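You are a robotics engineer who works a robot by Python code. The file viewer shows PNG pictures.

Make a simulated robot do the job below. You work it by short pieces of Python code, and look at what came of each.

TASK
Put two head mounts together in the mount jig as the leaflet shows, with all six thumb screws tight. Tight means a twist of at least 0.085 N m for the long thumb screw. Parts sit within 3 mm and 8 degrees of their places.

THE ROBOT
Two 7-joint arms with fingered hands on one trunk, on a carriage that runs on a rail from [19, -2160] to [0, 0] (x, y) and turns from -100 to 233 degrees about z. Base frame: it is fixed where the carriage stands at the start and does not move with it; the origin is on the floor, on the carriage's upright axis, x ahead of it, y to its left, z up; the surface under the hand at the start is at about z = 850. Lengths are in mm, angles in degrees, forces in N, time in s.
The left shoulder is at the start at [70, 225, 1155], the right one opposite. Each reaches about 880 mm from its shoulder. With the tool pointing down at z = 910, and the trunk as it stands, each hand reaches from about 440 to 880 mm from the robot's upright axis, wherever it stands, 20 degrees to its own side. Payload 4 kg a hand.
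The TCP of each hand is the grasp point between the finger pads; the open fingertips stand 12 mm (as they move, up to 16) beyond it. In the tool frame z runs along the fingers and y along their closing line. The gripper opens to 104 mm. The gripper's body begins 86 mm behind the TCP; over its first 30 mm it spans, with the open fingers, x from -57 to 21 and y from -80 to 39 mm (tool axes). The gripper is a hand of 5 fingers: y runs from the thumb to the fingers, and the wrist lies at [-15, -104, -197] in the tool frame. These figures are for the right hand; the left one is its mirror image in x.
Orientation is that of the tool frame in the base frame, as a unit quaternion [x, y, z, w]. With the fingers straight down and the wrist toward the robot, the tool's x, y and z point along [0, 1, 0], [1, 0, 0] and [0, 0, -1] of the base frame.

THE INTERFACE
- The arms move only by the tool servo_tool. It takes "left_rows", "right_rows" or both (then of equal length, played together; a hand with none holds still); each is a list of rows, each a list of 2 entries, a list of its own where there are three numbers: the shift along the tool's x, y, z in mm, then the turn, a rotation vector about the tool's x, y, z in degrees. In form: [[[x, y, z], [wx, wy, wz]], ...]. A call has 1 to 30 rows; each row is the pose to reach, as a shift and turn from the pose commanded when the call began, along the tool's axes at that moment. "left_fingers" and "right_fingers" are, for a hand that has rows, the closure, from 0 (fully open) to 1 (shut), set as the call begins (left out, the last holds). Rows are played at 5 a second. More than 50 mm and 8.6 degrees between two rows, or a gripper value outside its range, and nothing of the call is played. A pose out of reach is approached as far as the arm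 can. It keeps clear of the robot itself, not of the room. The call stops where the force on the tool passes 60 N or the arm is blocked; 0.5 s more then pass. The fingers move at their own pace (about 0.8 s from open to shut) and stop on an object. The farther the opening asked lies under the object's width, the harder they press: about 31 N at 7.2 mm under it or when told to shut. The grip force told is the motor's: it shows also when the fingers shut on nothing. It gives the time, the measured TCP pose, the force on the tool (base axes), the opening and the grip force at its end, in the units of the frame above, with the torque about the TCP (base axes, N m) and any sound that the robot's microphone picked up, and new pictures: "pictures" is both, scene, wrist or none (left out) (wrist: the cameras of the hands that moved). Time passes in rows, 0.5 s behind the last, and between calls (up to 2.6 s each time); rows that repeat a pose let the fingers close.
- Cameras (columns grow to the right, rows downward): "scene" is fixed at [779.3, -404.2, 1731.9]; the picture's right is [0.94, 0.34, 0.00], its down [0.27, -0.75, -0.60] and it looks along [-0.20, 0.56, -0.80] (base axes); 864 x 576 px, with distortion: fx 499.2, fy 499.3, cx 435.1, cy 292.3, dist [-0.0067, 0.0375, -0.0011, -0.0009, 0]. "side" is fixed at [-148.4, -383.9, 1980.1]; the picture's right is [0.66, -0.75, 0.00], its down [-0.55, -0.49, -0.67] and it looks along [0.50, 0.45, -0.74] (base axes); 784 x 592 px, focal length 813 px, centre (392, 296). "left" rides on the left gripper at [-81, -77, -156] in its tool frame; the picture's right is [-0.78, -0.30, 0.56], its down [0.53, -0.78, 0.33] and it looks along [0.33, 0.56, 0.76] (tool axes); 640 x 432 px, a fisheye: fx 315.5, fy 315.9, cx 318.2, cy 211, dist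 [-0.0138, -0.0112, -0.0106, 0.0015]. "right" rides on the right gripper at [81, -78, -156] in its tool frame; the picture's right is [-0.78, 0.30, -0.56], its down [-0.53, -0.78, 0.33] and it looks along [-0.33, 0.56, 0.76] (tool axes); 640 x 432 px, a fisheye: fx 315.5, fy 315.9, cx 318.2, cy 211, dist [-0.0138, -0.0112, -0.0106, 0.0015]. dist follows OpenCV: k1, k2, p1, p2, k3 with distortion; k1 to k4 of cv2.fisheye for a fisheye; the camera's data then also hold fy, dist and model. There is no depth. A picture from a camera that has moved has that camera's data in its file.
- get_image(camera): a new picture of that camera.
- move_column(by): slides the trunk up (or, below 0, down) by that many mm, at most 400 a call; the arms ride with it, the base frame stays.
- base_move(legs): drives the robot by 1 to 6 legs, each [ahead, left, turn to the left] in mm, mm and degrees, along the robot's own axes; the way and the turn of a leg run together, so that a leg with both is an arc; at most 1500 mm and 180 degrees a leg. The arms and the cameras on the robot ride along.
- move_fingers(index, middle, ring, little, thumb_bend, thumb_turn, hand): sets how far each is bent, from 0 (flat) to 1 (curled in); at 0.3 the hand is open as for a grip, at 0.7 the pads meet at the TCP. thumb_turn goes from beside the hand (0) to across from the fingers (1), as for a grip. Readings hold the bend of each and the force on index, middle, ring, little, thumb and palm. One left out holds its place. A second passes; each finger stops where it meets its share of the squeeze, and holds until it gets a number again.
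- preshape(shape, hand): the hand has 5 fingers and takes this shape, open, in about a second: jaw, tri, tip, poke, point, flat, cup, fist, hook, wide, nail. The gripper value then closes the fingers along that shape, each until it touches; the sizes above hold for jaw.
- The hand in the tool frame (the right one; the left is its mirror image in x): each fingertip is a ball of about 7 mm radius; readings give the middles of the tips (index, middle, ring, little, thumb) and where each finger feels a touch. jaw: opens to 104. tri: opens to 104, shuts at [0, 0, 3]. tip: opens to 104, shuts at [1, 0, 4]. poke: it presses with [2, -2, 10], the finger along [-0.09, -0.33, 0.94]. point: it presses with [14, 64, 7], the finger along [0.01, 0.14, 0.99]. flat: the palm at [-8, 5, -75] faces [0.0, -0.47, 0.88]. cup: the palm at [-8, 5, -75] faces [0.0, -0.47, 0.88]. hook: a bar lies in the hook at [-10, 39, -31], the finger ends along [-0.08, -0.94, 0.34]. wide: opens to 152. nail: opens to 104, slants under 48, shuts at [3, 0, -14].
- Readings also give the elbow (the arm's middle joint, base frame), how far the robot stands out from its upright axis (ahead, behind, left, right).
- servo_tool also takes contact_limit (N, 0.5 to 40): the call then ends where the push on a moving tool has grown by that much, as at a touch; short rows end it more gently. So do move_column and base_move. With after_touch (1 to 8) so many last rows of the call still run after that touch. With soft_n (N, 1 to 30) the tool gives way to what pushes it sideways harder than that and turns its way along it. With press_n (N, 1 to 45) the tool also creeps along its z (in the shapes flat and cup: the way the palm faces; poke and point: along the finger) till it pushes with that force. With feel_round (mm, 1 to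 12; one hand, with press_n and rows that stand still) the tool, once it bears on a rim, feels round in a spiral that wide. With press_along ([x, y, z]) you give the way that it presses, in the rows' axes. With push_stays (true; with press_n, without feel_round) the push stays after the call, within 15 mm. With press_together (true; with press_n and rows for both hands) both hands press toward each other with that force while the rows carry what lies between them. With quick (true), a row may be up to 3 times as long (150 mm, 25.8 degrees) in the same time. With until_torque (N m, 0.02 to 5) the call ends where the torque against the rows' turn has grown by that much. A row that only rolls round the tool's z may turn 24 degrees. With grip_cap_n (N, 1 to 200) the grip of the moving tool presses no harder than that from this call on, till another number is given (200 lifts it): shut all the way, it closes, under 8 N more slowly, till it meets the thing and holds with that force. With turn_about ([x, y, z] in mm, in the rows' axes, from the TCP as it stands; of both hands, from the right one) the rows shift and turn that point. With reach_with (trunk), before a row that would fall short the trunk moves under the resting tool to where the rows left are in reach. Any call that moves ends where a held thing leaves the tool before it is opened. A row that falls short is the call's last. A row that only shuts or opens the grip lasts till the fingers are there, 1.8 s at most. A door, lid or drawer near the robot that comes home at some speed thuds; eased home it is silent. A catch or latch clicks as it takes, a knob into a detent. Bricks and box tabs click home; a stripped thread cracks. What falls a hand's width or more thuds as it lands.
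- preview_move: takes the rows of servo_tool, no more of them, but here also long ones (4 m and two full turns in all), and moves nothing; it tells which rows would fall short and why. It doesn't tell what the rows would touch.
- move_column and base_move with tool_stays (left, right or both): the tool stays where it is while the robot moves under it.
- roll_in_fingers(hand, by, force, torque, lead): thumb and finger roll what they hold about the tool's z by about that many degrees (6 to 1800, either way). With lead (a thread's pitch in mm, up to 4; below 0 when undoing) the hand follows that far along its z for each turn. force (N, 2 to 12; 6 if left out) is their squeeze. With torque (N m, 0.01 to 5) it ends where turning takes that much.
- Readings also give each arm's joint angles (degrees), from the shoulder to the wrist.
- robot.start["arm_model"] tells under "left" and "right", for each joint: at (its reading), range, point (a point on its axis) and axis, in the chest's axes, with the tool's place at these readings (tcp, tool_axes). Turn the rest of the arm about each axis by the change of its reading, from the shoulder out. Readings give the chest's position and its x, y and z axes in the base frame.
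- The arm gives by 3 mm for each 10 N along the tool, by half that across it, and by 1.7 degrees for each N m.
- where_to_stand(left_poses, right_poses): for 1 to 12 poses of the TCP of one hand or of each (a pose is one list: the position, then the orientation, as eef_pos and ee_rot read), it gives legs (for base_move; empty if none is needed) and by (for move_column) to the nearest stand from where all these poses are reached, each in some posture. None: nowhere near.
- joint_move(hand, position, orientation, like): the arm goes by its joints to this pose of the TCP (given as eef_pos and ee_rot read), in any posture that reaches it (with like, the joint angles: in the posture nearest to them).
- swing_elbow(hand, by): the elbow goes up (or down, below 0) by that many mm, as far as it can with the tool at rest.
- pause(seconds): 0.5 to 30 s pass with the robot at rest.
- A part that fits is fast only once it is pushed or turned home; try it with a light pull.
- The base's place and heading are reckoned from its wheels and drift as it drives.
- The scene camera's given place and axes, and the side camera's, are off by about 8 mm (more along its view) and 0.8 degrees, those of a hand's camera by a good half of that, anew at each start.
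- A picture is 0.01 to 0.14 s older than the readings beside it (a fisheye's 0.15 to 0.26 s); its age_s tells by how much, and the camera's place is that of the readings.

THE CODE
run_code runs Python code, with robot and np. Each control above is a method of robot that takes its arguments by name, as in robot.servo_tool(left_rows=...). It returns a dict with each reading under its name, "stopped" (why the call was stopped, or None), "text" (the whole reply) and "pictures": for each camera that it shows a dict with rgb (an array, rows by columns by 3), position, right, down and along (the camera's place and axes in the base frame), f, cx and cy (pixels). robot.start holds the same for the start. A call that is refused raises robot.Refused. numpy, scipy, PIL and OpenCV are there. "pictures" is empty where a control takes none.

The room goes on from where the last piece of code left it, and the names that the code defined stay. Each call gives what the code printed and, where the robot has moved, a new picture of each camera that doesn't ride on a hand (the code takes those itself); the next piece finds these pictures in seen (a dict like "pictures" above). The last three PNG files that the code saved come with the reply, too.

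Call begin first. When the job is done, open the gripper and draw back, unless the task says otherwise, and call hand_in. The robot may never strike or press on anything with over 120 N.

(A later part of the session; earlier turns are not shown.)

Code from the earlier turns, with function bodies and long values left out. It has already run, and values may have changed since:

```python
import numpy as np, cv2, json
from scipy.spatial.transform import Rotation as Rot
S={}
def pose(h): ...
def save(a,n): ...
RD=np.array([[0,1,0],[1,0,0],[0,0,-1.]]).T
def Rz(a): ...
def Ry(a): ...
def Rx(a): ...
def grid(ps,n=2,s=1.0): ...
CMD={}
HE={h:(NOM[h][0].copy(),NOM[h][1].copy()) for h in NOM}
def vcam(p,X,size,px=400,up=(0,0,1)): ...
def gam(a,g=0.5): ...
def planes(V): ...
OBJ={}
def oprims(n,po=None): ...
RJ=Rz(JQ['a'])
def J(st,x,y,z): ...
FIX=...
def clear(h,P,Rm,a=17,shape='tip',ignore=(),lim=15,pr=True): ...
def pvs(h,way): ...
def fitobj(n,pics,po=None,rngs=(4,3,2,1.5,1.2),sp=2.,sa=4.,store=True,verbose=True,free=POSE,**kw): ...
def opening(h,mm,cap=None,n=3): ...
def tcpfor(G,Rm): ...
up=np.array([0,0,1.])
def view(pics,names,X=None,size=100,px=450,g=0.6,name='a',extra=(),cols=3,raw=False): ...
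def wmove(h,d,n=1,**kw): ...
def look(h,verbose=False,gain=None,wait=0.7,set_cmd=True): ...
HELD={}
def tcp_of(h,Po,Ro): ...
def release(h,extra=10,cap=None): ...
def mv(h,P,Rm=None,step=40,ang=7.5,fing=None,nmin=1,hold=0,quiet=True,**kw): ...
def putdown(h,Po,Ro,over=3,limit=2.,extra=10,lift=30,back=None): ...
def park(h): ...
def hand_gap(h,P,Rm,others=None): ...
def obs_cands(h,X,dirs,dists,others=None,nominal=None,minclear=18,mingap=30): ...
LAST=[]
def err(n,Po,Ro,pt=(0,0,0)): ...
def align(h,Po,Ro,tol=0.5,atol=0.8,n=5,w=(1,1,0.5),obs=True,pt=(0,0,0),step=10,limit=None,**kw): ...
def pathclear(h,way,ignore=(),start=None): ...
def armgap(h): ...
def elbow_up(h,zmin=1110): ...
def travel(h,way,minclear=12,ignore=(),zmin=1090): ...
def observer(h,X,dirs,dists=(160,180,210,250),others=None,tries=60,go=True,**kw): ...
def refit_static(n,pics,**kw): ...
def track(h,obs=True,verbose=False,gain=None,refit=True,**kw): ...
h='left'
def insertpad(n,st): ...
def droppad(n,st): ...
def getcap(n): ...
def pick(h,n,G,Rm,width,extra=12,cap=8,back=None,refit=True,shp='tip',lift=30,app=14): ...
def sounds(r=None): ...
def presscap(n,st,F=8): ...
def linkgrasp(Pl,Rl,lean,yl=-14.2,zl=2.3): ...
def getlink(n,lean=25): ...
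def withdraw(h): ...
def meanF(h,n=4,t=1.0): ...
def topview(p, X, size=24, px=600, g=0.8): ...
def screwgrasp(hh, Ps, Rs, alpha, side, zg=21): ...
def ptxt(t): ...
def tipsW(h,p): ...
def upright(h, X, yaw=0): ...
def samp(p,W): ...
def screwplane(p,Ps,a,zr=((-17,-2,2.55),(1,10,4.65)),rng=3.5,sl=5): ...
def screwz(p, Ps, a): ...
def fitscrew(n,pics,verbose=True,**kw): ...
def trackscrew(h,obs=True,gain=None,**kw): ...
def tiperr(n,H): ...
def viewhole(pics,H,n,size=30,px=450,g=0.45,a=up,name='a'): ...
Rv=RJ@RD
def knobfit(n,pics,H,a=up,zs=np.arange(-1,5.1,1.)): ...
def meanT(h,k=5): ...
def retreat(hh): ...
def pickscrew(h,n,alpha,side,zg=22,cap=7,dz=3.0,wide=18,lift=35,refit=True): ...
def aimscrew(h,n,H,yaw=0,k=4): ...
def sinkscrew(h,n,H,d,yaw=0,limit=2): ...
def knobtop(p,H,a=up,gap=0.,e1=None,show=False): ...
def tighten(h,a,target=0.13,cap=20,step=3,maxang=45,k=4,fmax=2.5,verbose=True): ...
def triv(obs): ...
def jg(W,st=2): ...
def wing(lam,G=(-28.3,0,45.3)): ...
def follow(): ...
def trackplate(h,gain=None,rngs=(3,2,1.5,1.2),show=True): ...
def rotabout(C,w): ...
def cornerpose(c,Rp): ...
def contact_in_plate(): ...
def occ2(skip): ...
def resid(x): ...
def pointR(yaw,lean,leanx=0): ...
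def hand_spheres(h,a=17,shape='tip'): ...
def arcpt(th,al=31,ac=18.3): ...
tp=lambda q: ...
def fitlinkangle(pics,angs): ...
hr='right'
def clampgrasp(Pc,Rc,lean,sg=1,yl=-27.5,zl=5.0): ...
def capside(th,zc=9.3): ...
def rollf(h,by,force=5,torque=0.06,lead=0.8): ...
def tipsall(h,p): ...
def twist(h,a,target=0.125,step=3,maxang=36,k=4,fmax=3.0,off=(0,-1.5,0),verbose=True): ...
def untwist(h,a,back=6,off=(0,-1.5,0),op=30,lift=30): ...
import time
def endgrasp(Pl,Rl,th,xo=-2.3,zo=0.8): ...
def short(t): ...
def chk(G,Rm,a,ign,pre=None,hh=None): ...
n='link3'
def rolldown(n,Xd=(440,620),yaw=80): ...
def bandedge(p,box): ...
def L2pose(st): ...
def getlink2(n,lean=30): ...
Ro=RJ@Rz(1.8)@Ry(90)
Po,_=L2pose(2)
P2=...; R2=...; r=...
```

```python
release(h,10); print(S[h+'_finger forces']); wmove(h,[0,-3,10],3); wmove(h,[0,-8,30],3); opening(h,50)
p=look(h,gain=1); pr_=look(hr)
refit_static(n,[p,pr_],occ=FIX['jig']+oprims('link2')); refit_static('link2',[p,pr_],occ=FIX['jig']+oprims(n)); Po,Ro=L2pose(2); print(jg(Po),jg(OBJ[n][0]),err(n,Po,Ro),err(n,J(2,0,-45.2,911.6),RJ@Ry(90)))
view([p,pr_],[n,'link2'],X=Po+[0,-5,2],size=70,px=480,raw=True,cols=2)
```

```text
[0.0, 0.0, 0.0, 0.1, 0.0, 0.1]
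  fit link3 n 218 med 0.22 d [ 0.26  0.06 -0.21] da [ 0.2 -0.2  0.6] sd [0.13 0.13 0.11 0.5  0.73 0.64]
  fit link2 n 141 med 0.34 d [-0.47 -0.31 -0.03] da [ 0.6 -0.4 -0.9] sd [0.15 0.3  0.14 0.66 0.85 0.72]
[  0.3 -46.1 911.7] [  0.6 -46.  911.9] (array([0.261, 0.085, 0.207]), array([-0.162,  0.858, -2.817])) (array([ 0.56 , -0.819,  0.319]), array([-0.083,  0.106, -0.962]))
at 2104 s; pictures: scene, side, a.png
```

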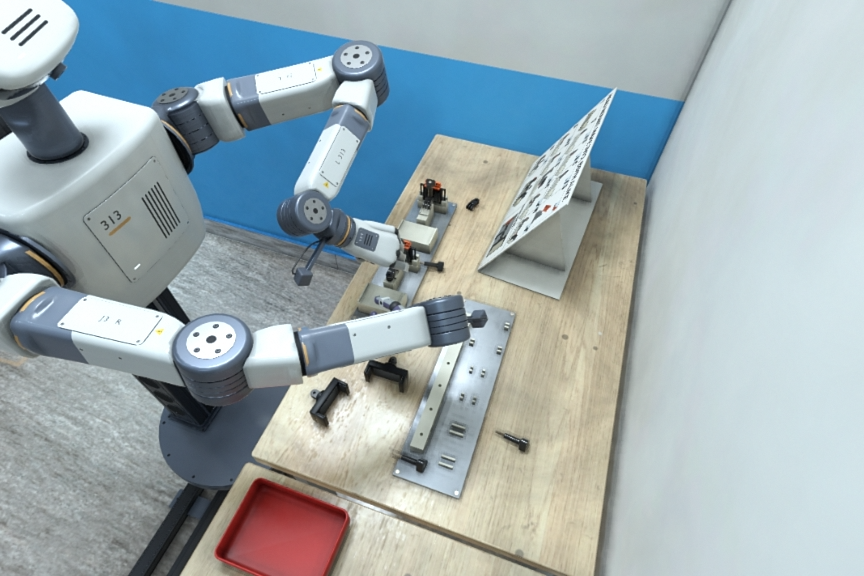

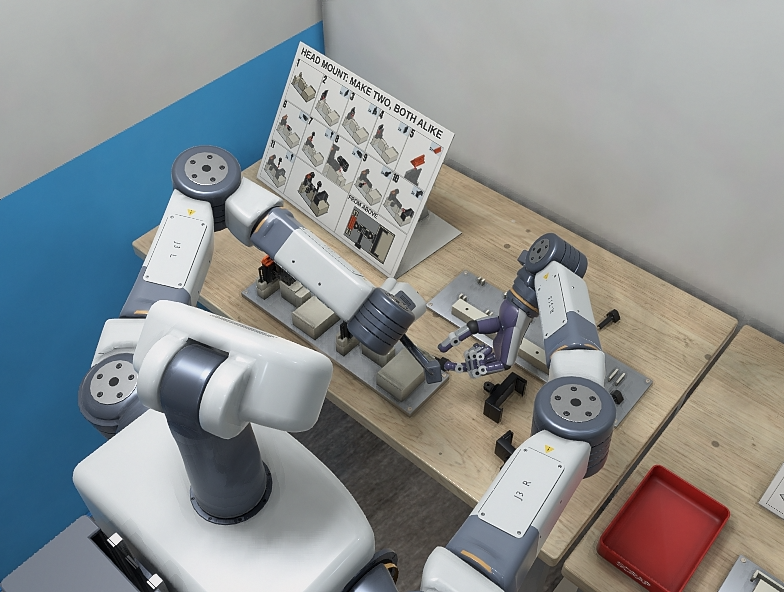

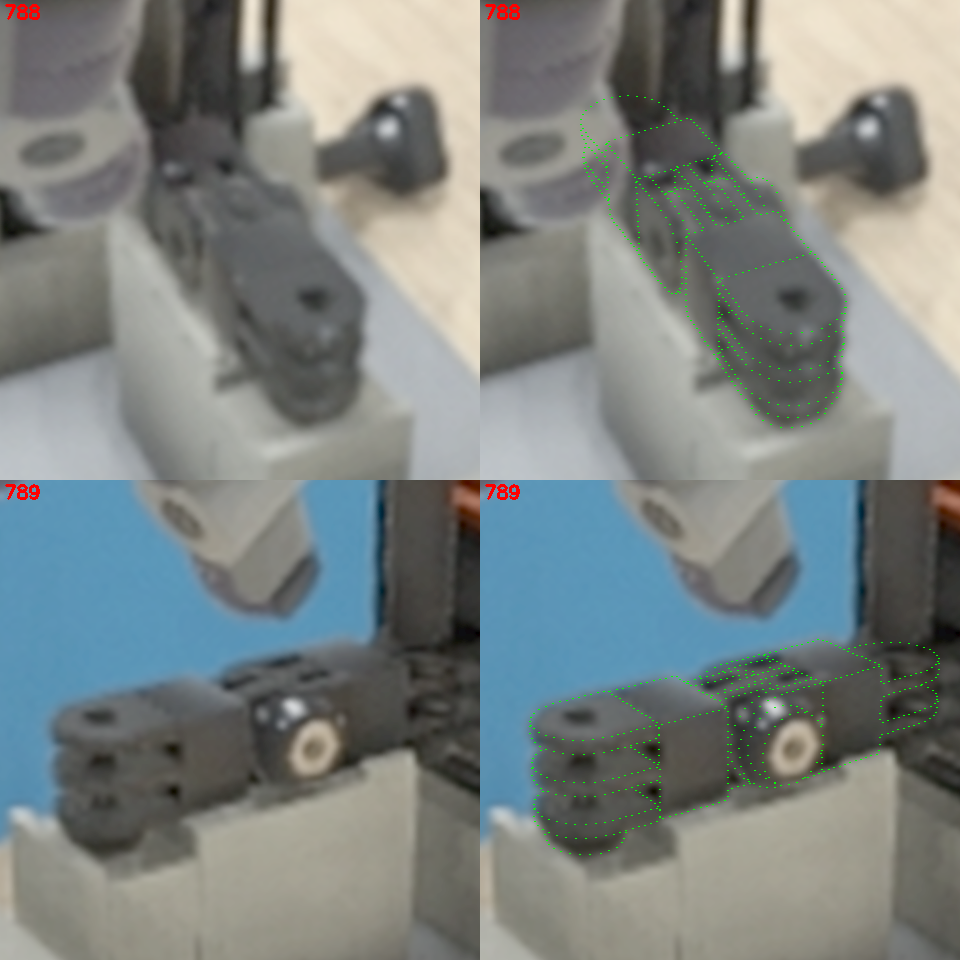

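```python
n='link1'
wr=lambda G,Rm: np.round(tcpfor(G,Rm)+Rm@np.array([15,-104,-197]))
for Xd in ((425,600),(440,590),(430,615)):
  for yaw in (90,100,110):
    Po=np.array([Xd[0],Xd[1],857.4]); Rl=Rz(yaw); G,Rm=endgrasp(Po,Rl,55); Q=Rz(yaw)@Rx(-5)@Ry(90)@Rl.T
    print(Xd,yaw,'end',chk(G,Rm,35,[n]),'down',chk(Po+Q@(G-Po),Q@Rm,35,[n]),wr(Po+Q@(G-Po),Q@Rm),'regrasp',chk(*linkgrasp(Po,Rz(yaw)@Rx(-11),30),20,[n]))
```

```text
(425, 600) 90 end ('ok', []) down ('ok', []) [ 322.  728. 1007.] regrasp ('ok', [])
(425, 600) 100 end ('ok', [(0.5, 'plateB', 'palm')]) down ('ok', []) [ 301.  708. 1007.] regrasp ('ok', [])
(425, 600) 110 end ('ok', [(-11.4, 'plateB', 'wrist'), (-6.6, 'capB', 'palm')]) down ('ok', []) [ 284.  685. 1007.] regrasp ('ok', [])
(440, 590) 90 end ('ok', [(-1.9, 'padA', 'palm'), (-1.2, 'jig', 'palm')]) down ('alt row 3 (row 3: joint 5 at its end (1 is at the shoulder)', []) [ 337.  718. 1007.] regrasp ('ok', [])
(440, 590) 100 end ('ok', [(-9.8, 'plateB', 'palm'), (-2.4, 'padA', 'palm')]) down ('ok', []) [ 316.  698. 1007.] regrasp ('ok', [])
(440, 590) 110 end ('ok', [(-19.1, 'plateB', 'wrist'), (-16.5, 'capB', 'palm')]) down ('ok', []) [ 299.  675. 1007.] regrasp ('ok', [])
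(430, 615) 90 end ('ok', []) down ('alt row 3 (row 3: joint 5 at its end (1 is at the shoulder)', []) [ 327.  743. 1007.] regrasp ('ok', [])
(430, 615) 100 end ('ok', [(5.6, 'plateB', 'wrist')]) down ('ok', []) [ 306.  723. 1007.] regrasp ('ok', [])
(430, 615) 110 end ('ok', [(-15.8, 'plateB', 'wrist'), (-4.1, 'jig', 'cam')]) down ('ok', []) [ 289.  700. 1007.] regrasp ('ok', [])
at 2104 s; pictures: scene, side
```

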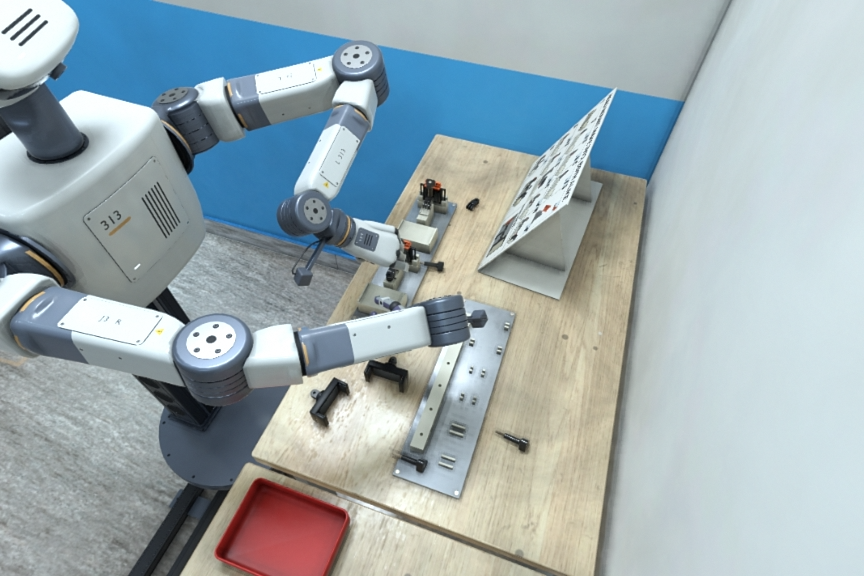

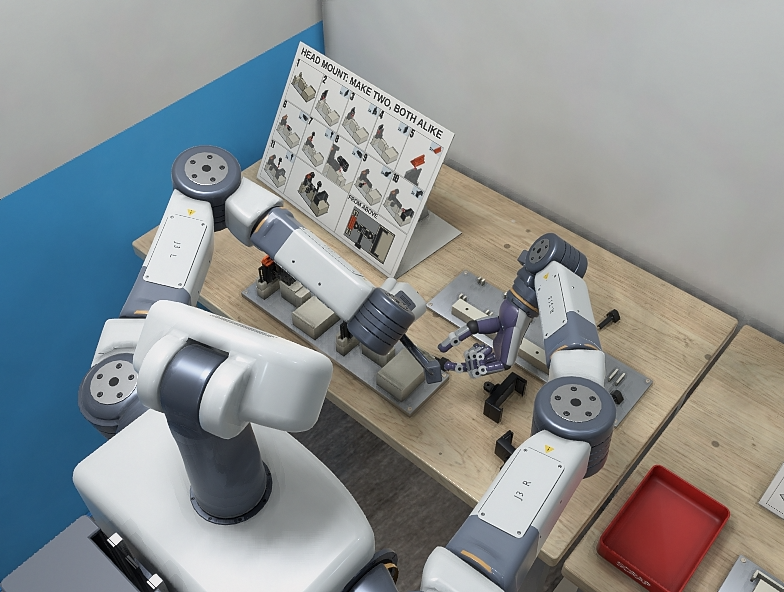

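```python
opening(h,26)
for lean in (-10,0,10,25):
    G,Rm=linkgrasp(*OBJ[n],lean); print(lean,chk(G,Rm,21,[n]),chk(*linkgrasp(np.array([440,640,857.3]),Rz(55),lean),21,[n]))
Po=np.array([440,640,857.3]); print(chk(*endgrasp(Po,Rz(55),54),35,[n]),wr(*endgrasp(Po,Rz(55),54)))
```

```text
-10 ('ok', []) ('ok', [])
0 ('ok', []) ('ok', [])
10 ('ok', []) ('ok', [])
25 ('ok', [(-1.2, 'capB', 'thumb'), (-0.6, 'padA', 'thumb')]) ('ok', [(-1.6, 'capB', 'cam'), (5.5, 'plateB', 'cam')])
('ok', []) [277. 564. 988.]
at 2105 s; pictures: scene, side
```

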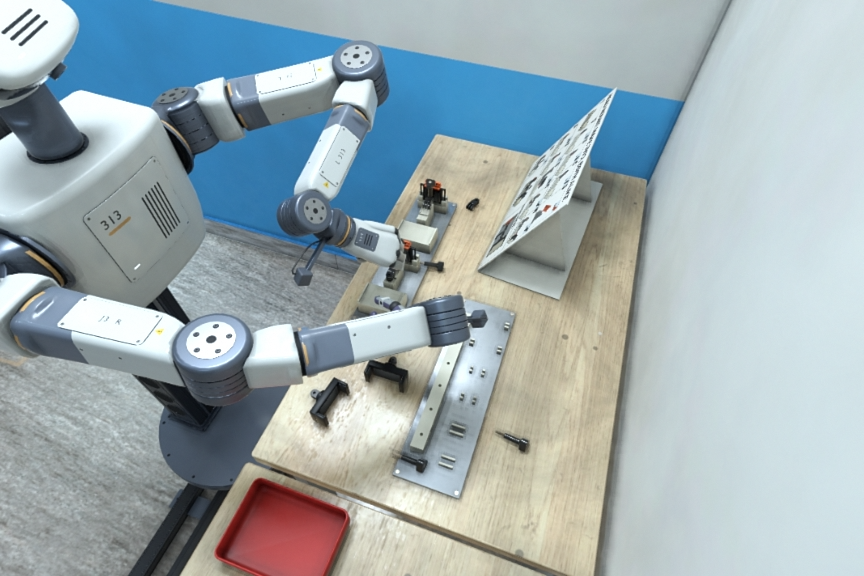

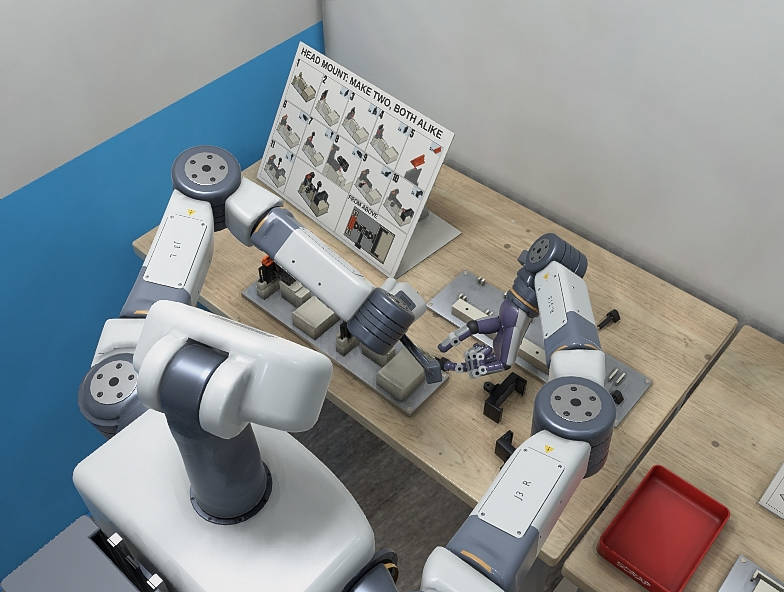

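```python
G,Rm=linkgrasp(*OBJ[n],-3); Pg=tcpfor(G,Rm)
travel(h,[(CMD[h][0]*[1,1,0]+[0,0,1030],CMD[h][1]),(np.array([500,400,1030.]),Rv),(Pg*[1,1,0]+[0,0,1020],Rm),(Pg+60*up,Rm)])
p=pick(h,n,G,Rm,15,extra=11,cap=8,app=16,lift=35,back=up)
Po=np.array([440,640,857.3]); Ro=Rz(55); P2,R2=tcp_of(h,Po,Ro)
travel(h,[(CMD[h][0]+[-20,70,20],Rz(20)@CMD[h][1]),(P2+45*up,R2)])
p=putdown(h,Po,Ro,over=2,limit=1.5,extra=10,lift=30); print(err(n,Po,Ro))
view([p],[n],size=80,px=400,raw=True,cols=2)
```

```text
at [569. 515. 923.] elbow [167.7, 552.1, 1161.9] clear (38.2, 'screw2', 'indextip') arm (107, 'screw3')
  clear [(1.5, 'table', 'indextip')]
  fine 1 e [-0.09  0.21 -0.19] ea [-0.14  0.16 -0.05] nm 566
  fit link1 n 256 med 0.13 d [ 0.02 -0.02 -0.  ] da [0.  0.  0.3] sd [0.07 0.09 0.33]
  at grasp e [-1.26 -0.46  0.28]
  fine 2 e [-0.42 -0.14 -0.5 ] ea [ 0.02 -0.29 -0.04] nm 478
  grip open 12.1 force 7.9 ff [7.6, 0.0, 0.0, 0.0, 7.5, 0.1] F [0.3, -0.6, -1.0] tips [-1.  12.2  4.2] [ -0.2 -13.9   3.6] None
  fit link1 n 78 med 0.16 d [-0.34  0.19  0.39] da [-0.7  0.7 -1.4] sd [0.46 0.2  0.78 1.71 1.98 0.85]
  open 12.0 [7.6, 0.0, 0.0, 0.0, 7.6, 0.1]
  at [452. 632. 908.] elbow [57.1, 569.3, 1155.6] clear (99,) arm (87, 'screw3')
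  fine 1 e [-0.37  0.77  0.66] ea [-0.22  0.08  0.09] nm 751
  [resync] err 3.1 mm 0.3 deg pos [452.8 631.2 863.5] F [0.9, 0.5, 1.0] T [0.0, -0.01, -0.02] stopped in row 5 (left hand): the force on the tool changed by as much as was asked; the commanded p
  lower: left [-0.21 -0.52  1.67] F [0.1, -0.5, 1.2]
  fit link1 n 122 med 0.10 d [ 0.07 -0.07  0.2 ] da [-1.8 -0.2  1. ] sd [0.16 0.69 1.23 1.55 1.99 0.94]
(array([-0.282, -0.852, -0.389]), array([-2.002, -0.115,  1.108]))
at 2135 s; pictures: scene, side, a.png
```

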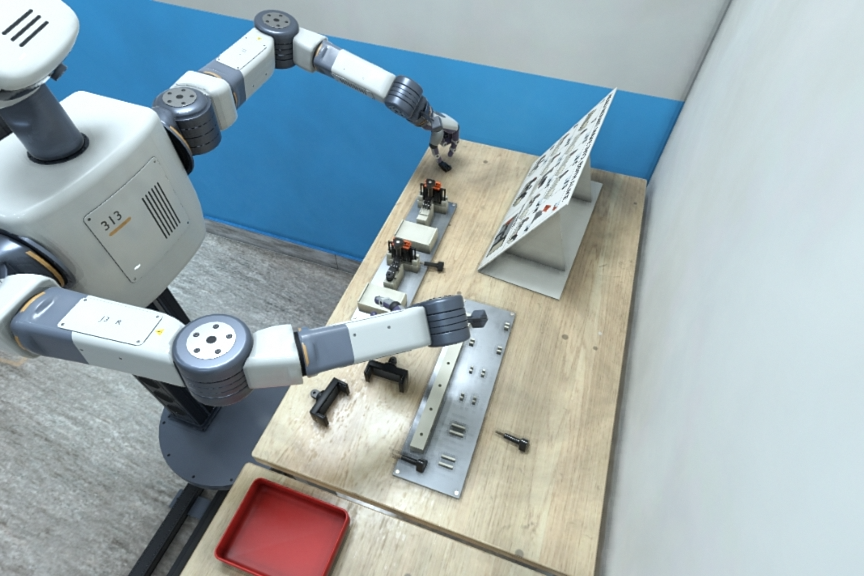

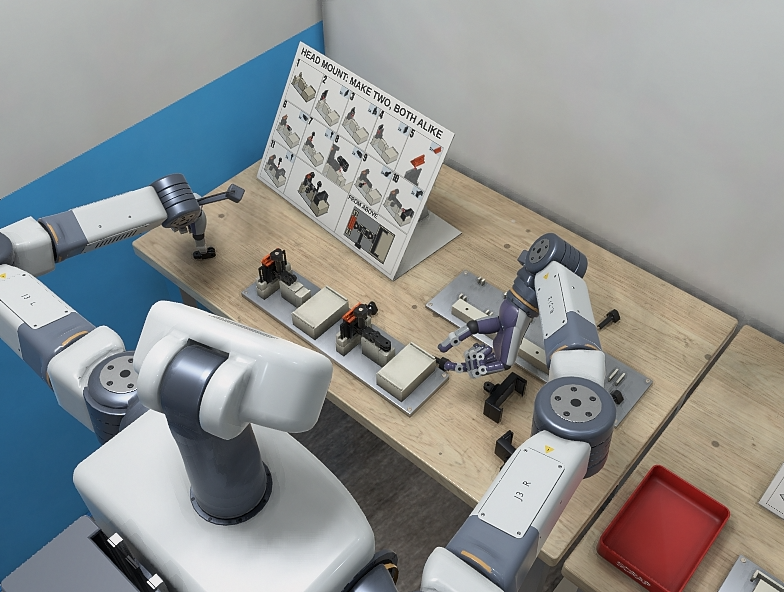

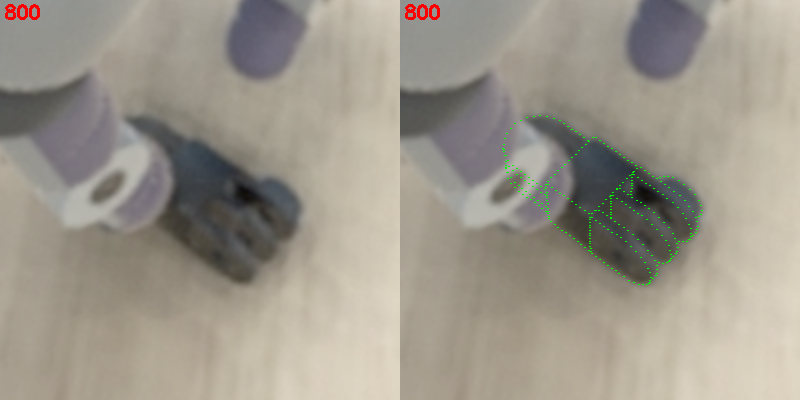

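```python
Pl,Rl=OBJ[n]; OBJ[n]=(np.r_[Pl[:2],857.3],Rz(np.degrees(np.arctan2(Rl[1,0],Rl[0,0]))))
G,Rm=endgrasp(*OBJ[n],54); Pg=tcpfor(G,Rm); wmove(h,[0,0,30],2); opening(h,54)
travel(h,[(Pg+65*up,Rm)],zmin=1060)
p=pick(h,n,G,Rm,43,extra=11,cap=6,app=14,lift=35,back=up)
if S[h+'_opening']>35: Po,Ro=rolldown(n,(425,597),90); print(S['stands out'])
```

```text
at [448. 627. 925.] elbow [-13.2, 553.4, 1181.4] clear (99,) arm (110, 'jig')
  clear [(0.5, 'table', 'indextip')]
  fine 3 e [-0.03 -0.53 -1.67] ea [0.21 0.29 0.16] nm 86
  fit link1 n 334 med 0.16 d [ 1.03 -0.06  0.  ] da [0.  0.  1.1] sd [0.14 0.1  0.61]
  at grasp e [-0.61 -0.59  0.14]
  fine 1 e [ 0.64 -0.26 -0.08] ea [-0.17 -0.28  0.19] nm 54
  grip open 36.6 force 6.1 ff [5.3, 0.0, 0.0, 0.0, 5.9, 0.1] F [0.0, -0.3, 0.0] tips [-0.4 24.4  3.8] [ -0.2 -28.4   2.9] None
  fit link1 n 129 med 0.22 d [-0.2   1.23 -0.74] da [-2.7  3.8  1.1] sd [0.76 0.53 0.16 0.77 0.51 2.5 ]
  open 36.4 [5.3, 0.1, 0.1, 0.0, 5.7, 0.0]
  at [440. 600. 905.] elbow [52.2, 563.0, 1158.6] clear (99,) arm (41, 'sidewall')
  fit link1 n 123 med 0.21 d [0.09 0.35 0.1 ] da [ 3.6 -1.2  0.6] sd [0.49 0.11 0.78 0.74 2.22 0.45]
[5.1, 0.0, 0.0, 0.0, 5.0, 0.0] (array([ 0.329,  0.37 , -1.242]), array([ 3.604, -1.066,  0.501]))
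[727.0, 228.0, 773.0, 2381.0]
at 2159 s; pictures: scene, side, a.png
```

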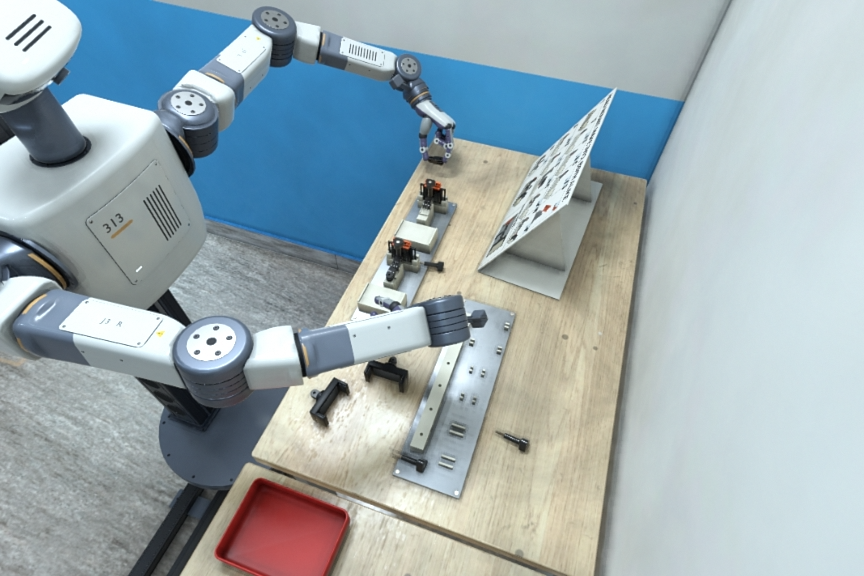

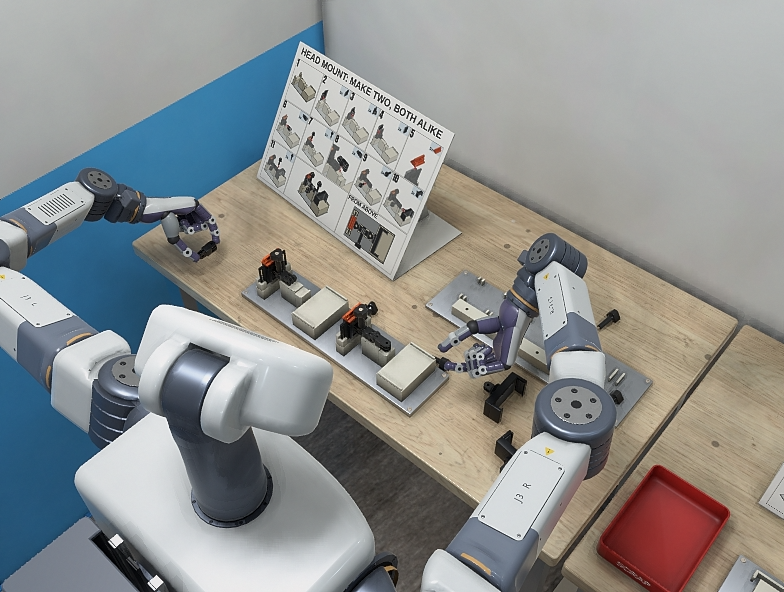

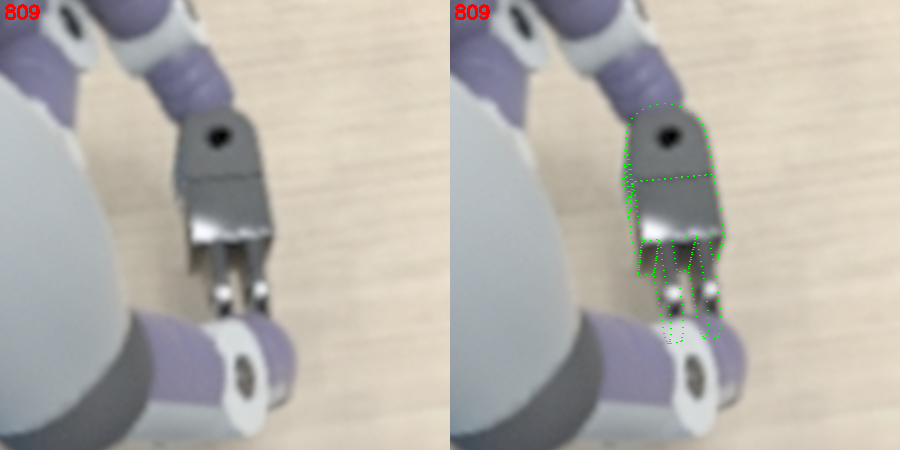

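```python
p=putdown(h,Po,Ro,over=2,limit=1.5,extra=10,lift=30); print(err(n,Po,Ro))
Pl,Rl=OBJ[n]; yaw=np.degrees(np.arctan2(Rl[1,2],Rl[0,2])); OBJ[n]=(np.r_[Pl[:2],856.8],Rz(yaw)@Rx(-11)@Ry(90))
Pl,Rl=OBJ[n]; G,Rm=linkgrasp(Pl,Rl@Ry(-90),30,yl=-17.3,zl=2.0); Pg=tcpfor(G,Rm)
travel(h,[(Pg+[0,0,100],Rz(90)@RD)],zmin=1060); opening(h,26); p1=look(h,gain=1)
travel(h,[(Pg+[0,0,65],Rm)],zmin=1060); p2=look(h,gain=1); fitobj(n,[p,p1,p2],sp=1.5,sa=3.); print(OBJ[n][0],Rot.from_matrix(OBJ[n][1]@Ry(-90)).as_euler('ZYX',degrees=True))
view([p,p1,p2],[n],size=80,px=400,cols=3)
```

```text
fine 1 e [-0.15 -0.1   0.99] ea [0.25 0.01 0.06] nm 365
  [resync] err 3.1 mm 0.5 deg pos [438.9 600.4 865.8] F [0.3, 0.5, 1.0] T [-0.02, -0.01, 0.01] stopped in row 5 (left hand): the force on the tool changed by as much as was asked; the commanded p
  lower: left [-0.88 -0.27  3.41] F [-0.7, -0.4, 1.2]
  fit link1 n 113 med 0.24 d [-0.49 -0.36 -0.42] da [-0.6 -1.6 -0. ] sd [0.88 0.27 1.4  0.99 3.09 0.79]
(array([-1.367, -0.652,  0.597]), array([-0.845, -1.674,  0.044]))
  at [441. 596. 965.] elbow [115.2, 562.9, 1151.5] clear (21.9, 'link1', 'indextip') arm (147, 'screw3')
  at [441. 596. 930.] elbow [174.7, 548.3, 1144.4] clear (99,) arm (105, 'screw3')
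  fit link1 n 447 med 0.22 d [0.14 0.54 0.6 ] da [-0.2 -0.9 -1.6] sd [0.11 0.07 0.18 0.59 0.72 0.31]
[423.8   597.274 857.189] [ 88.415   0.173 -11.86 ]
at 2175 s; pictures: scene, side, a.png
```

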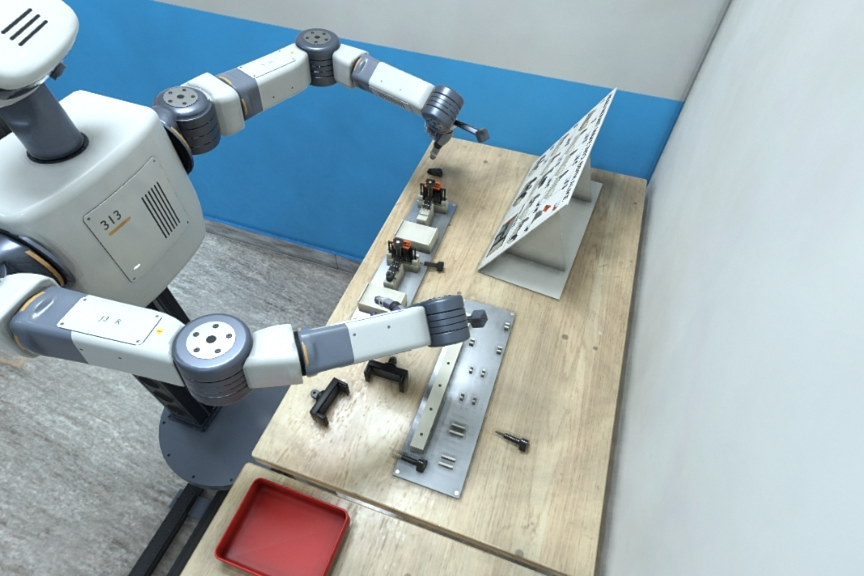

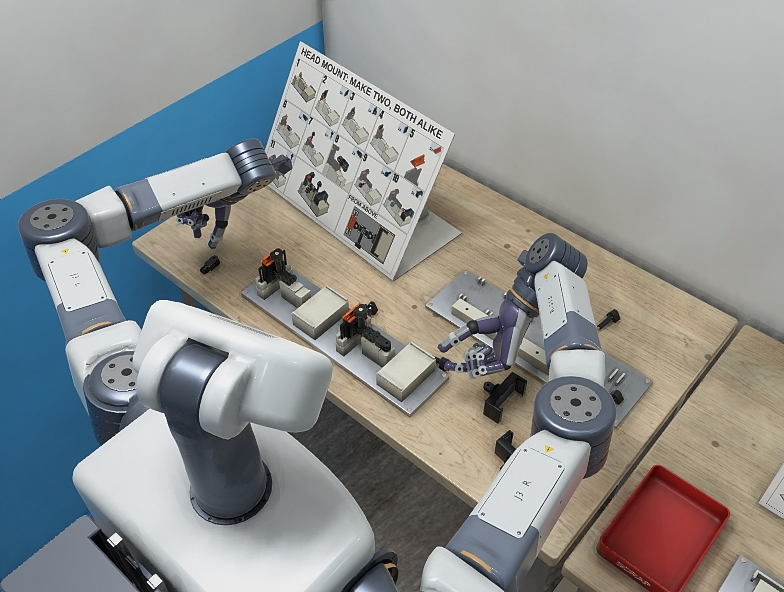

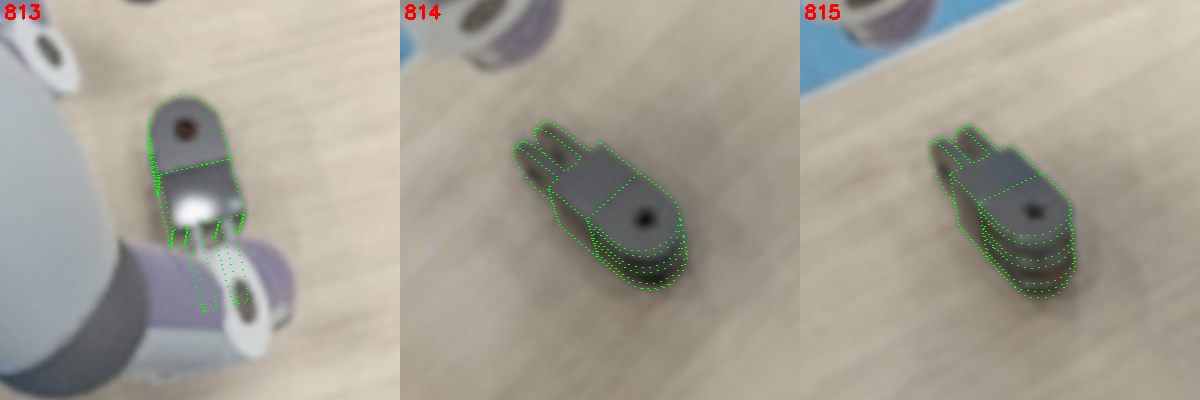

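```python
def getlink2(n,lean=30):
    Pl,Rl=OBJ[n]; G,Rm=linkgrasp(Pl,Rl@Ry(-90),lean,yl=-18.5,zl=2.0)
    return pick(h,n,G,Rm,15,extra=11,cap=8,app=16,lift=35,back=up)
p=getlink2(n); print(HELD[h][1],S[h+'_touch'])
Po,Ro=L2pose(1); P2,R2=tcp_of(h,Po,Ro); print(clear(h,P2,R2,14,pr=False,ignore=[n],lim=25))
oth=[(P2,R2),(P2+40*up,R2),(P2+100*up,R2)]
w=observer(hr,Po+[0,-5,5],[[0.7,-0.6,0.4],[0.6,-0.8,0.35],[0.85,-0.5,0.3],[0.55,-0.75,0.5]],dists=(200,230,260,300),others=oth,tries=60,go=False)
```

```text
clear [(5.1, 'table', 'indextip')]
  fine 1 e [-0.17  0.54 -0.56] ea [-0.05 -0.26  0.12] nm 655
  fit link1 n 294 med 0.13 d [ 0.12  0.03 -0.  ] da [ 0.   0.  -0.2] sd [0.1  0.06 0.29]
  at grasp e [ 1.94  0.51 -0.97]
  fine 1 e [ 0.    0.28 -0.75] ea [0.26 0.4  0.12] nm 605
  grip open 10.7 force 8.1 ff [7.6, 0.1, 0.0, 0.0, 7.7, 0.0] F [-0.2, -0.6, -0.8] tips [-0.5 11.2  3.9] [  0.1 -15.5   3.1] None
  fit link1 n 64 med 0.12 d [-0.23 -0.75 -0.2 ] da [ 0.4  0.4 -0.9] sd [0.6  0.47 0.62 1.93 1.42 1.21]
  open 11.4 [8.1, 0.0, 0.1, 0.1, 8.1, 0.0]
[15.403 -0.726 14.061] [[-1.1, 6.2, 4.2], None, None, None, [-1.4, -8.5, 1.8]]
[(0.9, 'jig', 'thumbtip'), (3.5, 'link0', 'indextip'), (17.2, 'screw3', 'little')]
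  no observer pose
at 2187 s; pictures: scene, side
```

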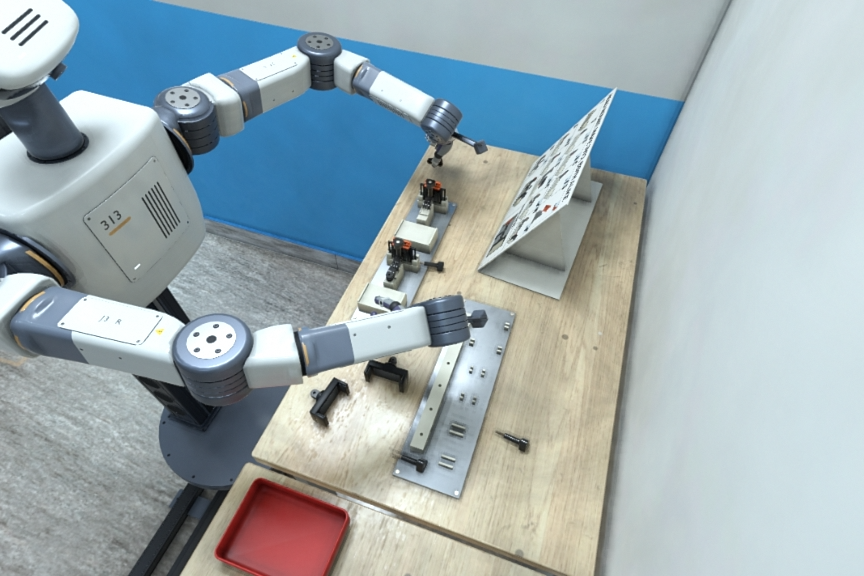

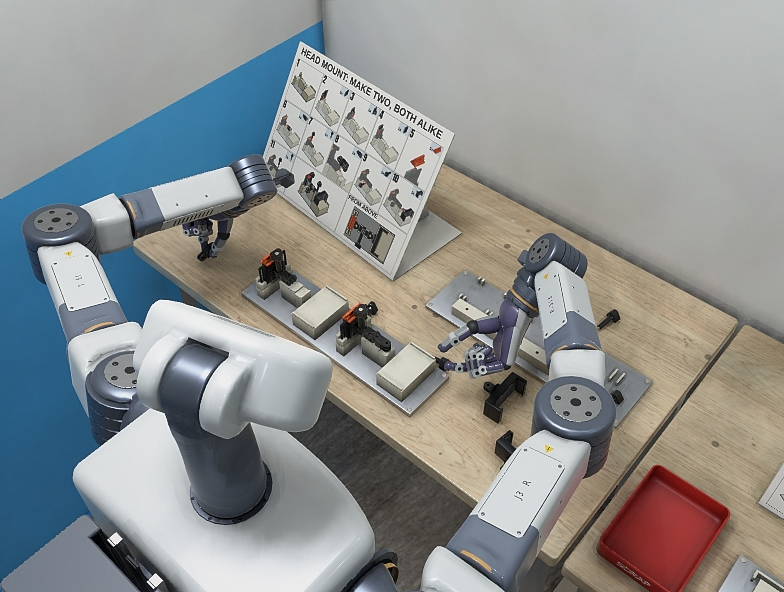

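```python
AM=robot.start['arm_model']; print(AM['left']); print(S['chest position'],S['chest axes'],S['left_joint angles'],S['right_joint angles'])
```

```text
{'at': [29.76, 84.42, 22.41, 113.74, 90.98, -106.07, 22.46], 'range': [[-66.0, 170.0], [-23.0, 147.0], [-147.0, 147.0], [2.0, 144.0], [-164.0, 164.0], [-115.0, 115.0], [-172.0, 172.0]], 'point': [[70.0, 155.0, 0.0], [70.0, 225.0, 0.0], [74.9, 326.5, -8.6], [98.7, 564.1, -12.9], [160.1, 545.1, 69.3], [278.2, 465.3, 233.7], [311.3, 465.3, 189.7]], 'axis': [[0.0, -1.0, 0.0], [0.8681, 0.0, 0.4964], [-0.0482, -0.9953, 0.0843], [0.7876, -0.0898, -0.6096], [-0.5429, 0.3667, -0.7555], [-0.3048, -0.9243, -0.2296], [-0.6017, 0.0, 0.7987]], 'slides': [False, False, False, False, False, False, False], 'tcp': [382.6, 450.3, 36.4], 'tool_axes': [[-0.0004, 1.0, -0.0003], [1.0, 0.0004, -0.0001], [-0.0001, -0.0003, -1.0]]}
[-1.3, 0.4, 1159.1] [[1.0, 0.0, 0.0], [0.0, 1.0, 0.0], [0.0, 0.0, 1.0]] [76.9, 74.8, -84.9, 88.6, 53.0, -106.0, 93.7] [85.8, -3.1, -96.1, 36.6, -50.1, 110.0, -80.8]
at 2187 s; pictures: none, as the robot has not moved
```

```python
def rod(a,t):
    K=np.array([[0,-a[2],a[1]],[a[2],0,-a[0]],[-a[1],a[0],0]]); return np.eye(3)+np.sin(t)*K+(1-np.cos(t))*K@K
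ARM={hh:dict(at=np.array(AM[hh]['at']),lo=np.array(AM[hh]['range'])[:,0],hi=np.array(AM[hh]['range'])[:,1],pt=np.array(AM[hh]['point']),ax=np.array([np.array(a)/np.linalg.norm(a) for a in AM[hh]['axis']]),tcp=np.array(AM[hh]['tcp']),R=np.array(AM[hh]['tool_axes']).T) for hh in('left','right')}
def fk(hh,q,chest=None):
    A=ARM[hh]; Rm=np.eye(3); t=np.array(S['chest position'] if chest is None else chest,float); pts=[];axs=[]
    for i in range(7):
        pts.append(Rm@A['pt'][i]+t); axs.append(Rm@A['ax'][i]); Q=rod(A['ax'][i],np.radians(q[i]-A['at'][i])); t=t+Rm@(A['pt'][i]-Q@A['pt'][i]); Rm=Rm@Q
    return Rm@A['tcp']+t,Rm@A['R'],np.array(pts),np.array(axs)
def ik(hh,P,Rm,q0=None,chest=None,it=60,margin=4):
    A=ARM[hh]; q=np.array(S[hh+'_joint angles'] if q0 is None else q0,float); lo,hi=A['lo']+margin,A['hi']-margin; q=np.clip(q,lo,hi)
    for i in range(it):
        p,R_,pts,axs=fk(hh,q,chest); e=np.r_[P-p,200*Rot.from_matrix(Rm@R_.T).as_rotvec()]; ne=np.linalg.norm(e)
        if ne<0.5: break
        Jm=np.vstack([np.cross(axs,p-pts).T,200*axs.T]); w=np.ones(7)
        for k in range(3):
            Jw=Jm*w; dq=w*(Jw.T@np.linalg.solve(Jw@Jw.T+(100+ne*2)*np.eye(6),e*min(1,120/ne))); bad=((q<=lo)&(dq<0))|((q>=hi)&(dq>0))
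            if not bad.any(): break
            w[bad]=0
        q=np.clip(q+np.degrees(dq),lo,hi)
    return q,ne,pts
for hh in('left','right'):
    p_,R_,pts,_=fk(hh,S[hh+'_joint angles']); P,Rm=pose(hh); print(np.round(p_-P,1),np.round(Rot.from_matrix(R_@Rm.T).as_rotvec(degrees=True),1),np.round(pts[3]),S[hh+'_elbow'],np.round(Rm.T@(pts[5]-P)),np.round(Rm.T@(pts[6]-P)))
def armclear(pts,ignore=()):
    X=np.array([pts[3]*(1-t)+pts[5]*t for t in np.linspace(0,1,8)]); r=np.r_[68,55,50,48,48,48,50,58]; o=[]
    for k in list(FIX)+list(OBJ):
        if k in ignore: continue
        o.append((round(float(np.min([(X@N.T-dd).max(1)-r for N,dd in map(planes,FIX[k] if k in FIX else oprims(k))]))),k))
    return min(o)
def observer2(hh,X,dirs,dists,others=None,tries=25,go=True,maxc=4000,**kw):
    k=0
    for i,(cost,P,Rm,dist) in enumerate(obs_cands(hh,X,dirs,dists,others,**kw)):
        if i>maxc: break
        q,ne,pts=ik(hh,P,Rm,it=30)
        if ne>2 or armclear(pts)[0]<15: continue
        k+=1
        if k>tries: break
        P0,R0_=CMD[hh]; hi=max(P[2]+50,1010)
        for way in ([(np.array([P0[0],P0[1],max(P0[2],hi-20)]),R0_),(np.array([P[0],P[1],hi]),Rm),(P,Rm)],[(P,Rm)]):
            if pathclear(hh,way[1:] or way,start=way[0] if len(way)>1 else None)[0]>14 and pvs(hh,way)=='ok':
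                print('  observer',hh,'try',i,'dist',dist,'P',np.round(P),'cam dir',np.round((P+Rm@HE[hh][0]-X)/dist,2),'z',np.round(Rm[:,2],2),'y',np.round(Rm[:,1],2),'gap %.0f'%hand_gap(hh,P,Rm,others))
                if go:
                    for w in way: mv(hh,*w); elbow_up(hh,1070)
                    print('  elbow',S[hh+'_elbow'],armgap(hh)); look(hh,gain=1)
                return way
    print('  no observer pose',i,k)
t0=time.time(); w=observer2(hr,Po+[0,-5,5],[[0.7,-0.6,0.4],[0.6,-0.8,0.35],[0.5,-0.85,0.3],[0.55,-0.75,0.5]],dists=(230,260,300,340),others=oth,go=False); print(time.time()-t0)
```

```text
[-1.9  0.4  0.5] [0.1 0.  0.1] [ 175.  548. 1136.] [176.9, 547.8, 1137.5] [  17. -105. -197.] [  17.  -71. -153.]
[-1.1  0.9 -0.7] [-0.   0.1 -0.1] [ 406. -186. 1132.] [408.4, -183.3, 1130.8] [ -15. -104. -196.] [ -15.  -71. -152.]
  observer right try 5 dist 340 P [577. 210. 914.] cam dir [ 0.52 -0.71  0.47] z [-0.58  0.67 -0.46] y [ 0.62 -0.01 -0.79] gap 133
6.70219874382019
at 2187 s; pictures: scene, side
```

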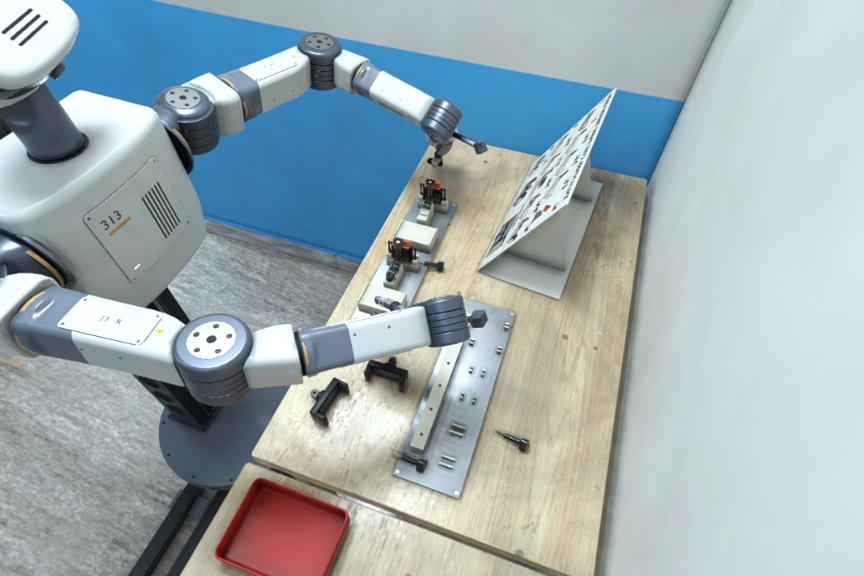

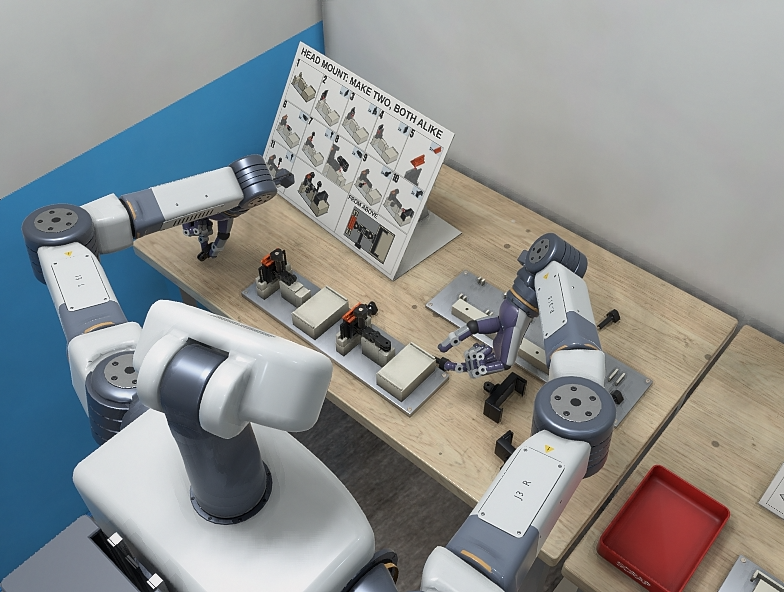

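```python
dirs=[[np.cos(np.radians(el))*np.sin(np.radians(az)),-np.cos(np.radians(el))*np.cos(np.radians(az)),np.sin(np.radians(el))] for az in (25,32,40,48) for el in (12,20,28)]
t0=time.time(); w=observer2(hr,Po+[0,-5,5],dirs,dists=(230,260,290,320),others=oth,go=True); print(time.time()-t0)
pr_=look(hr); print(pr_['nm']); save(grid([pr_['rgb'],gam(vcam(pr_,Po,90,432)['rgb'],0.6)],2),'a')
```

```text
observer right try 19 dist 320 P [560. 221. 912.] cam dir [ 0.57 -0.68  0.47] z [-0.62  0.64 -0.44] y [ 0.5  -0.11 -0.86] gap 117
  elbow [395.2, -126.5, 1121.5] (103, 'plateA')
26.279406785964966
376
at 2192 s; pictures: scene, side, a.png
```

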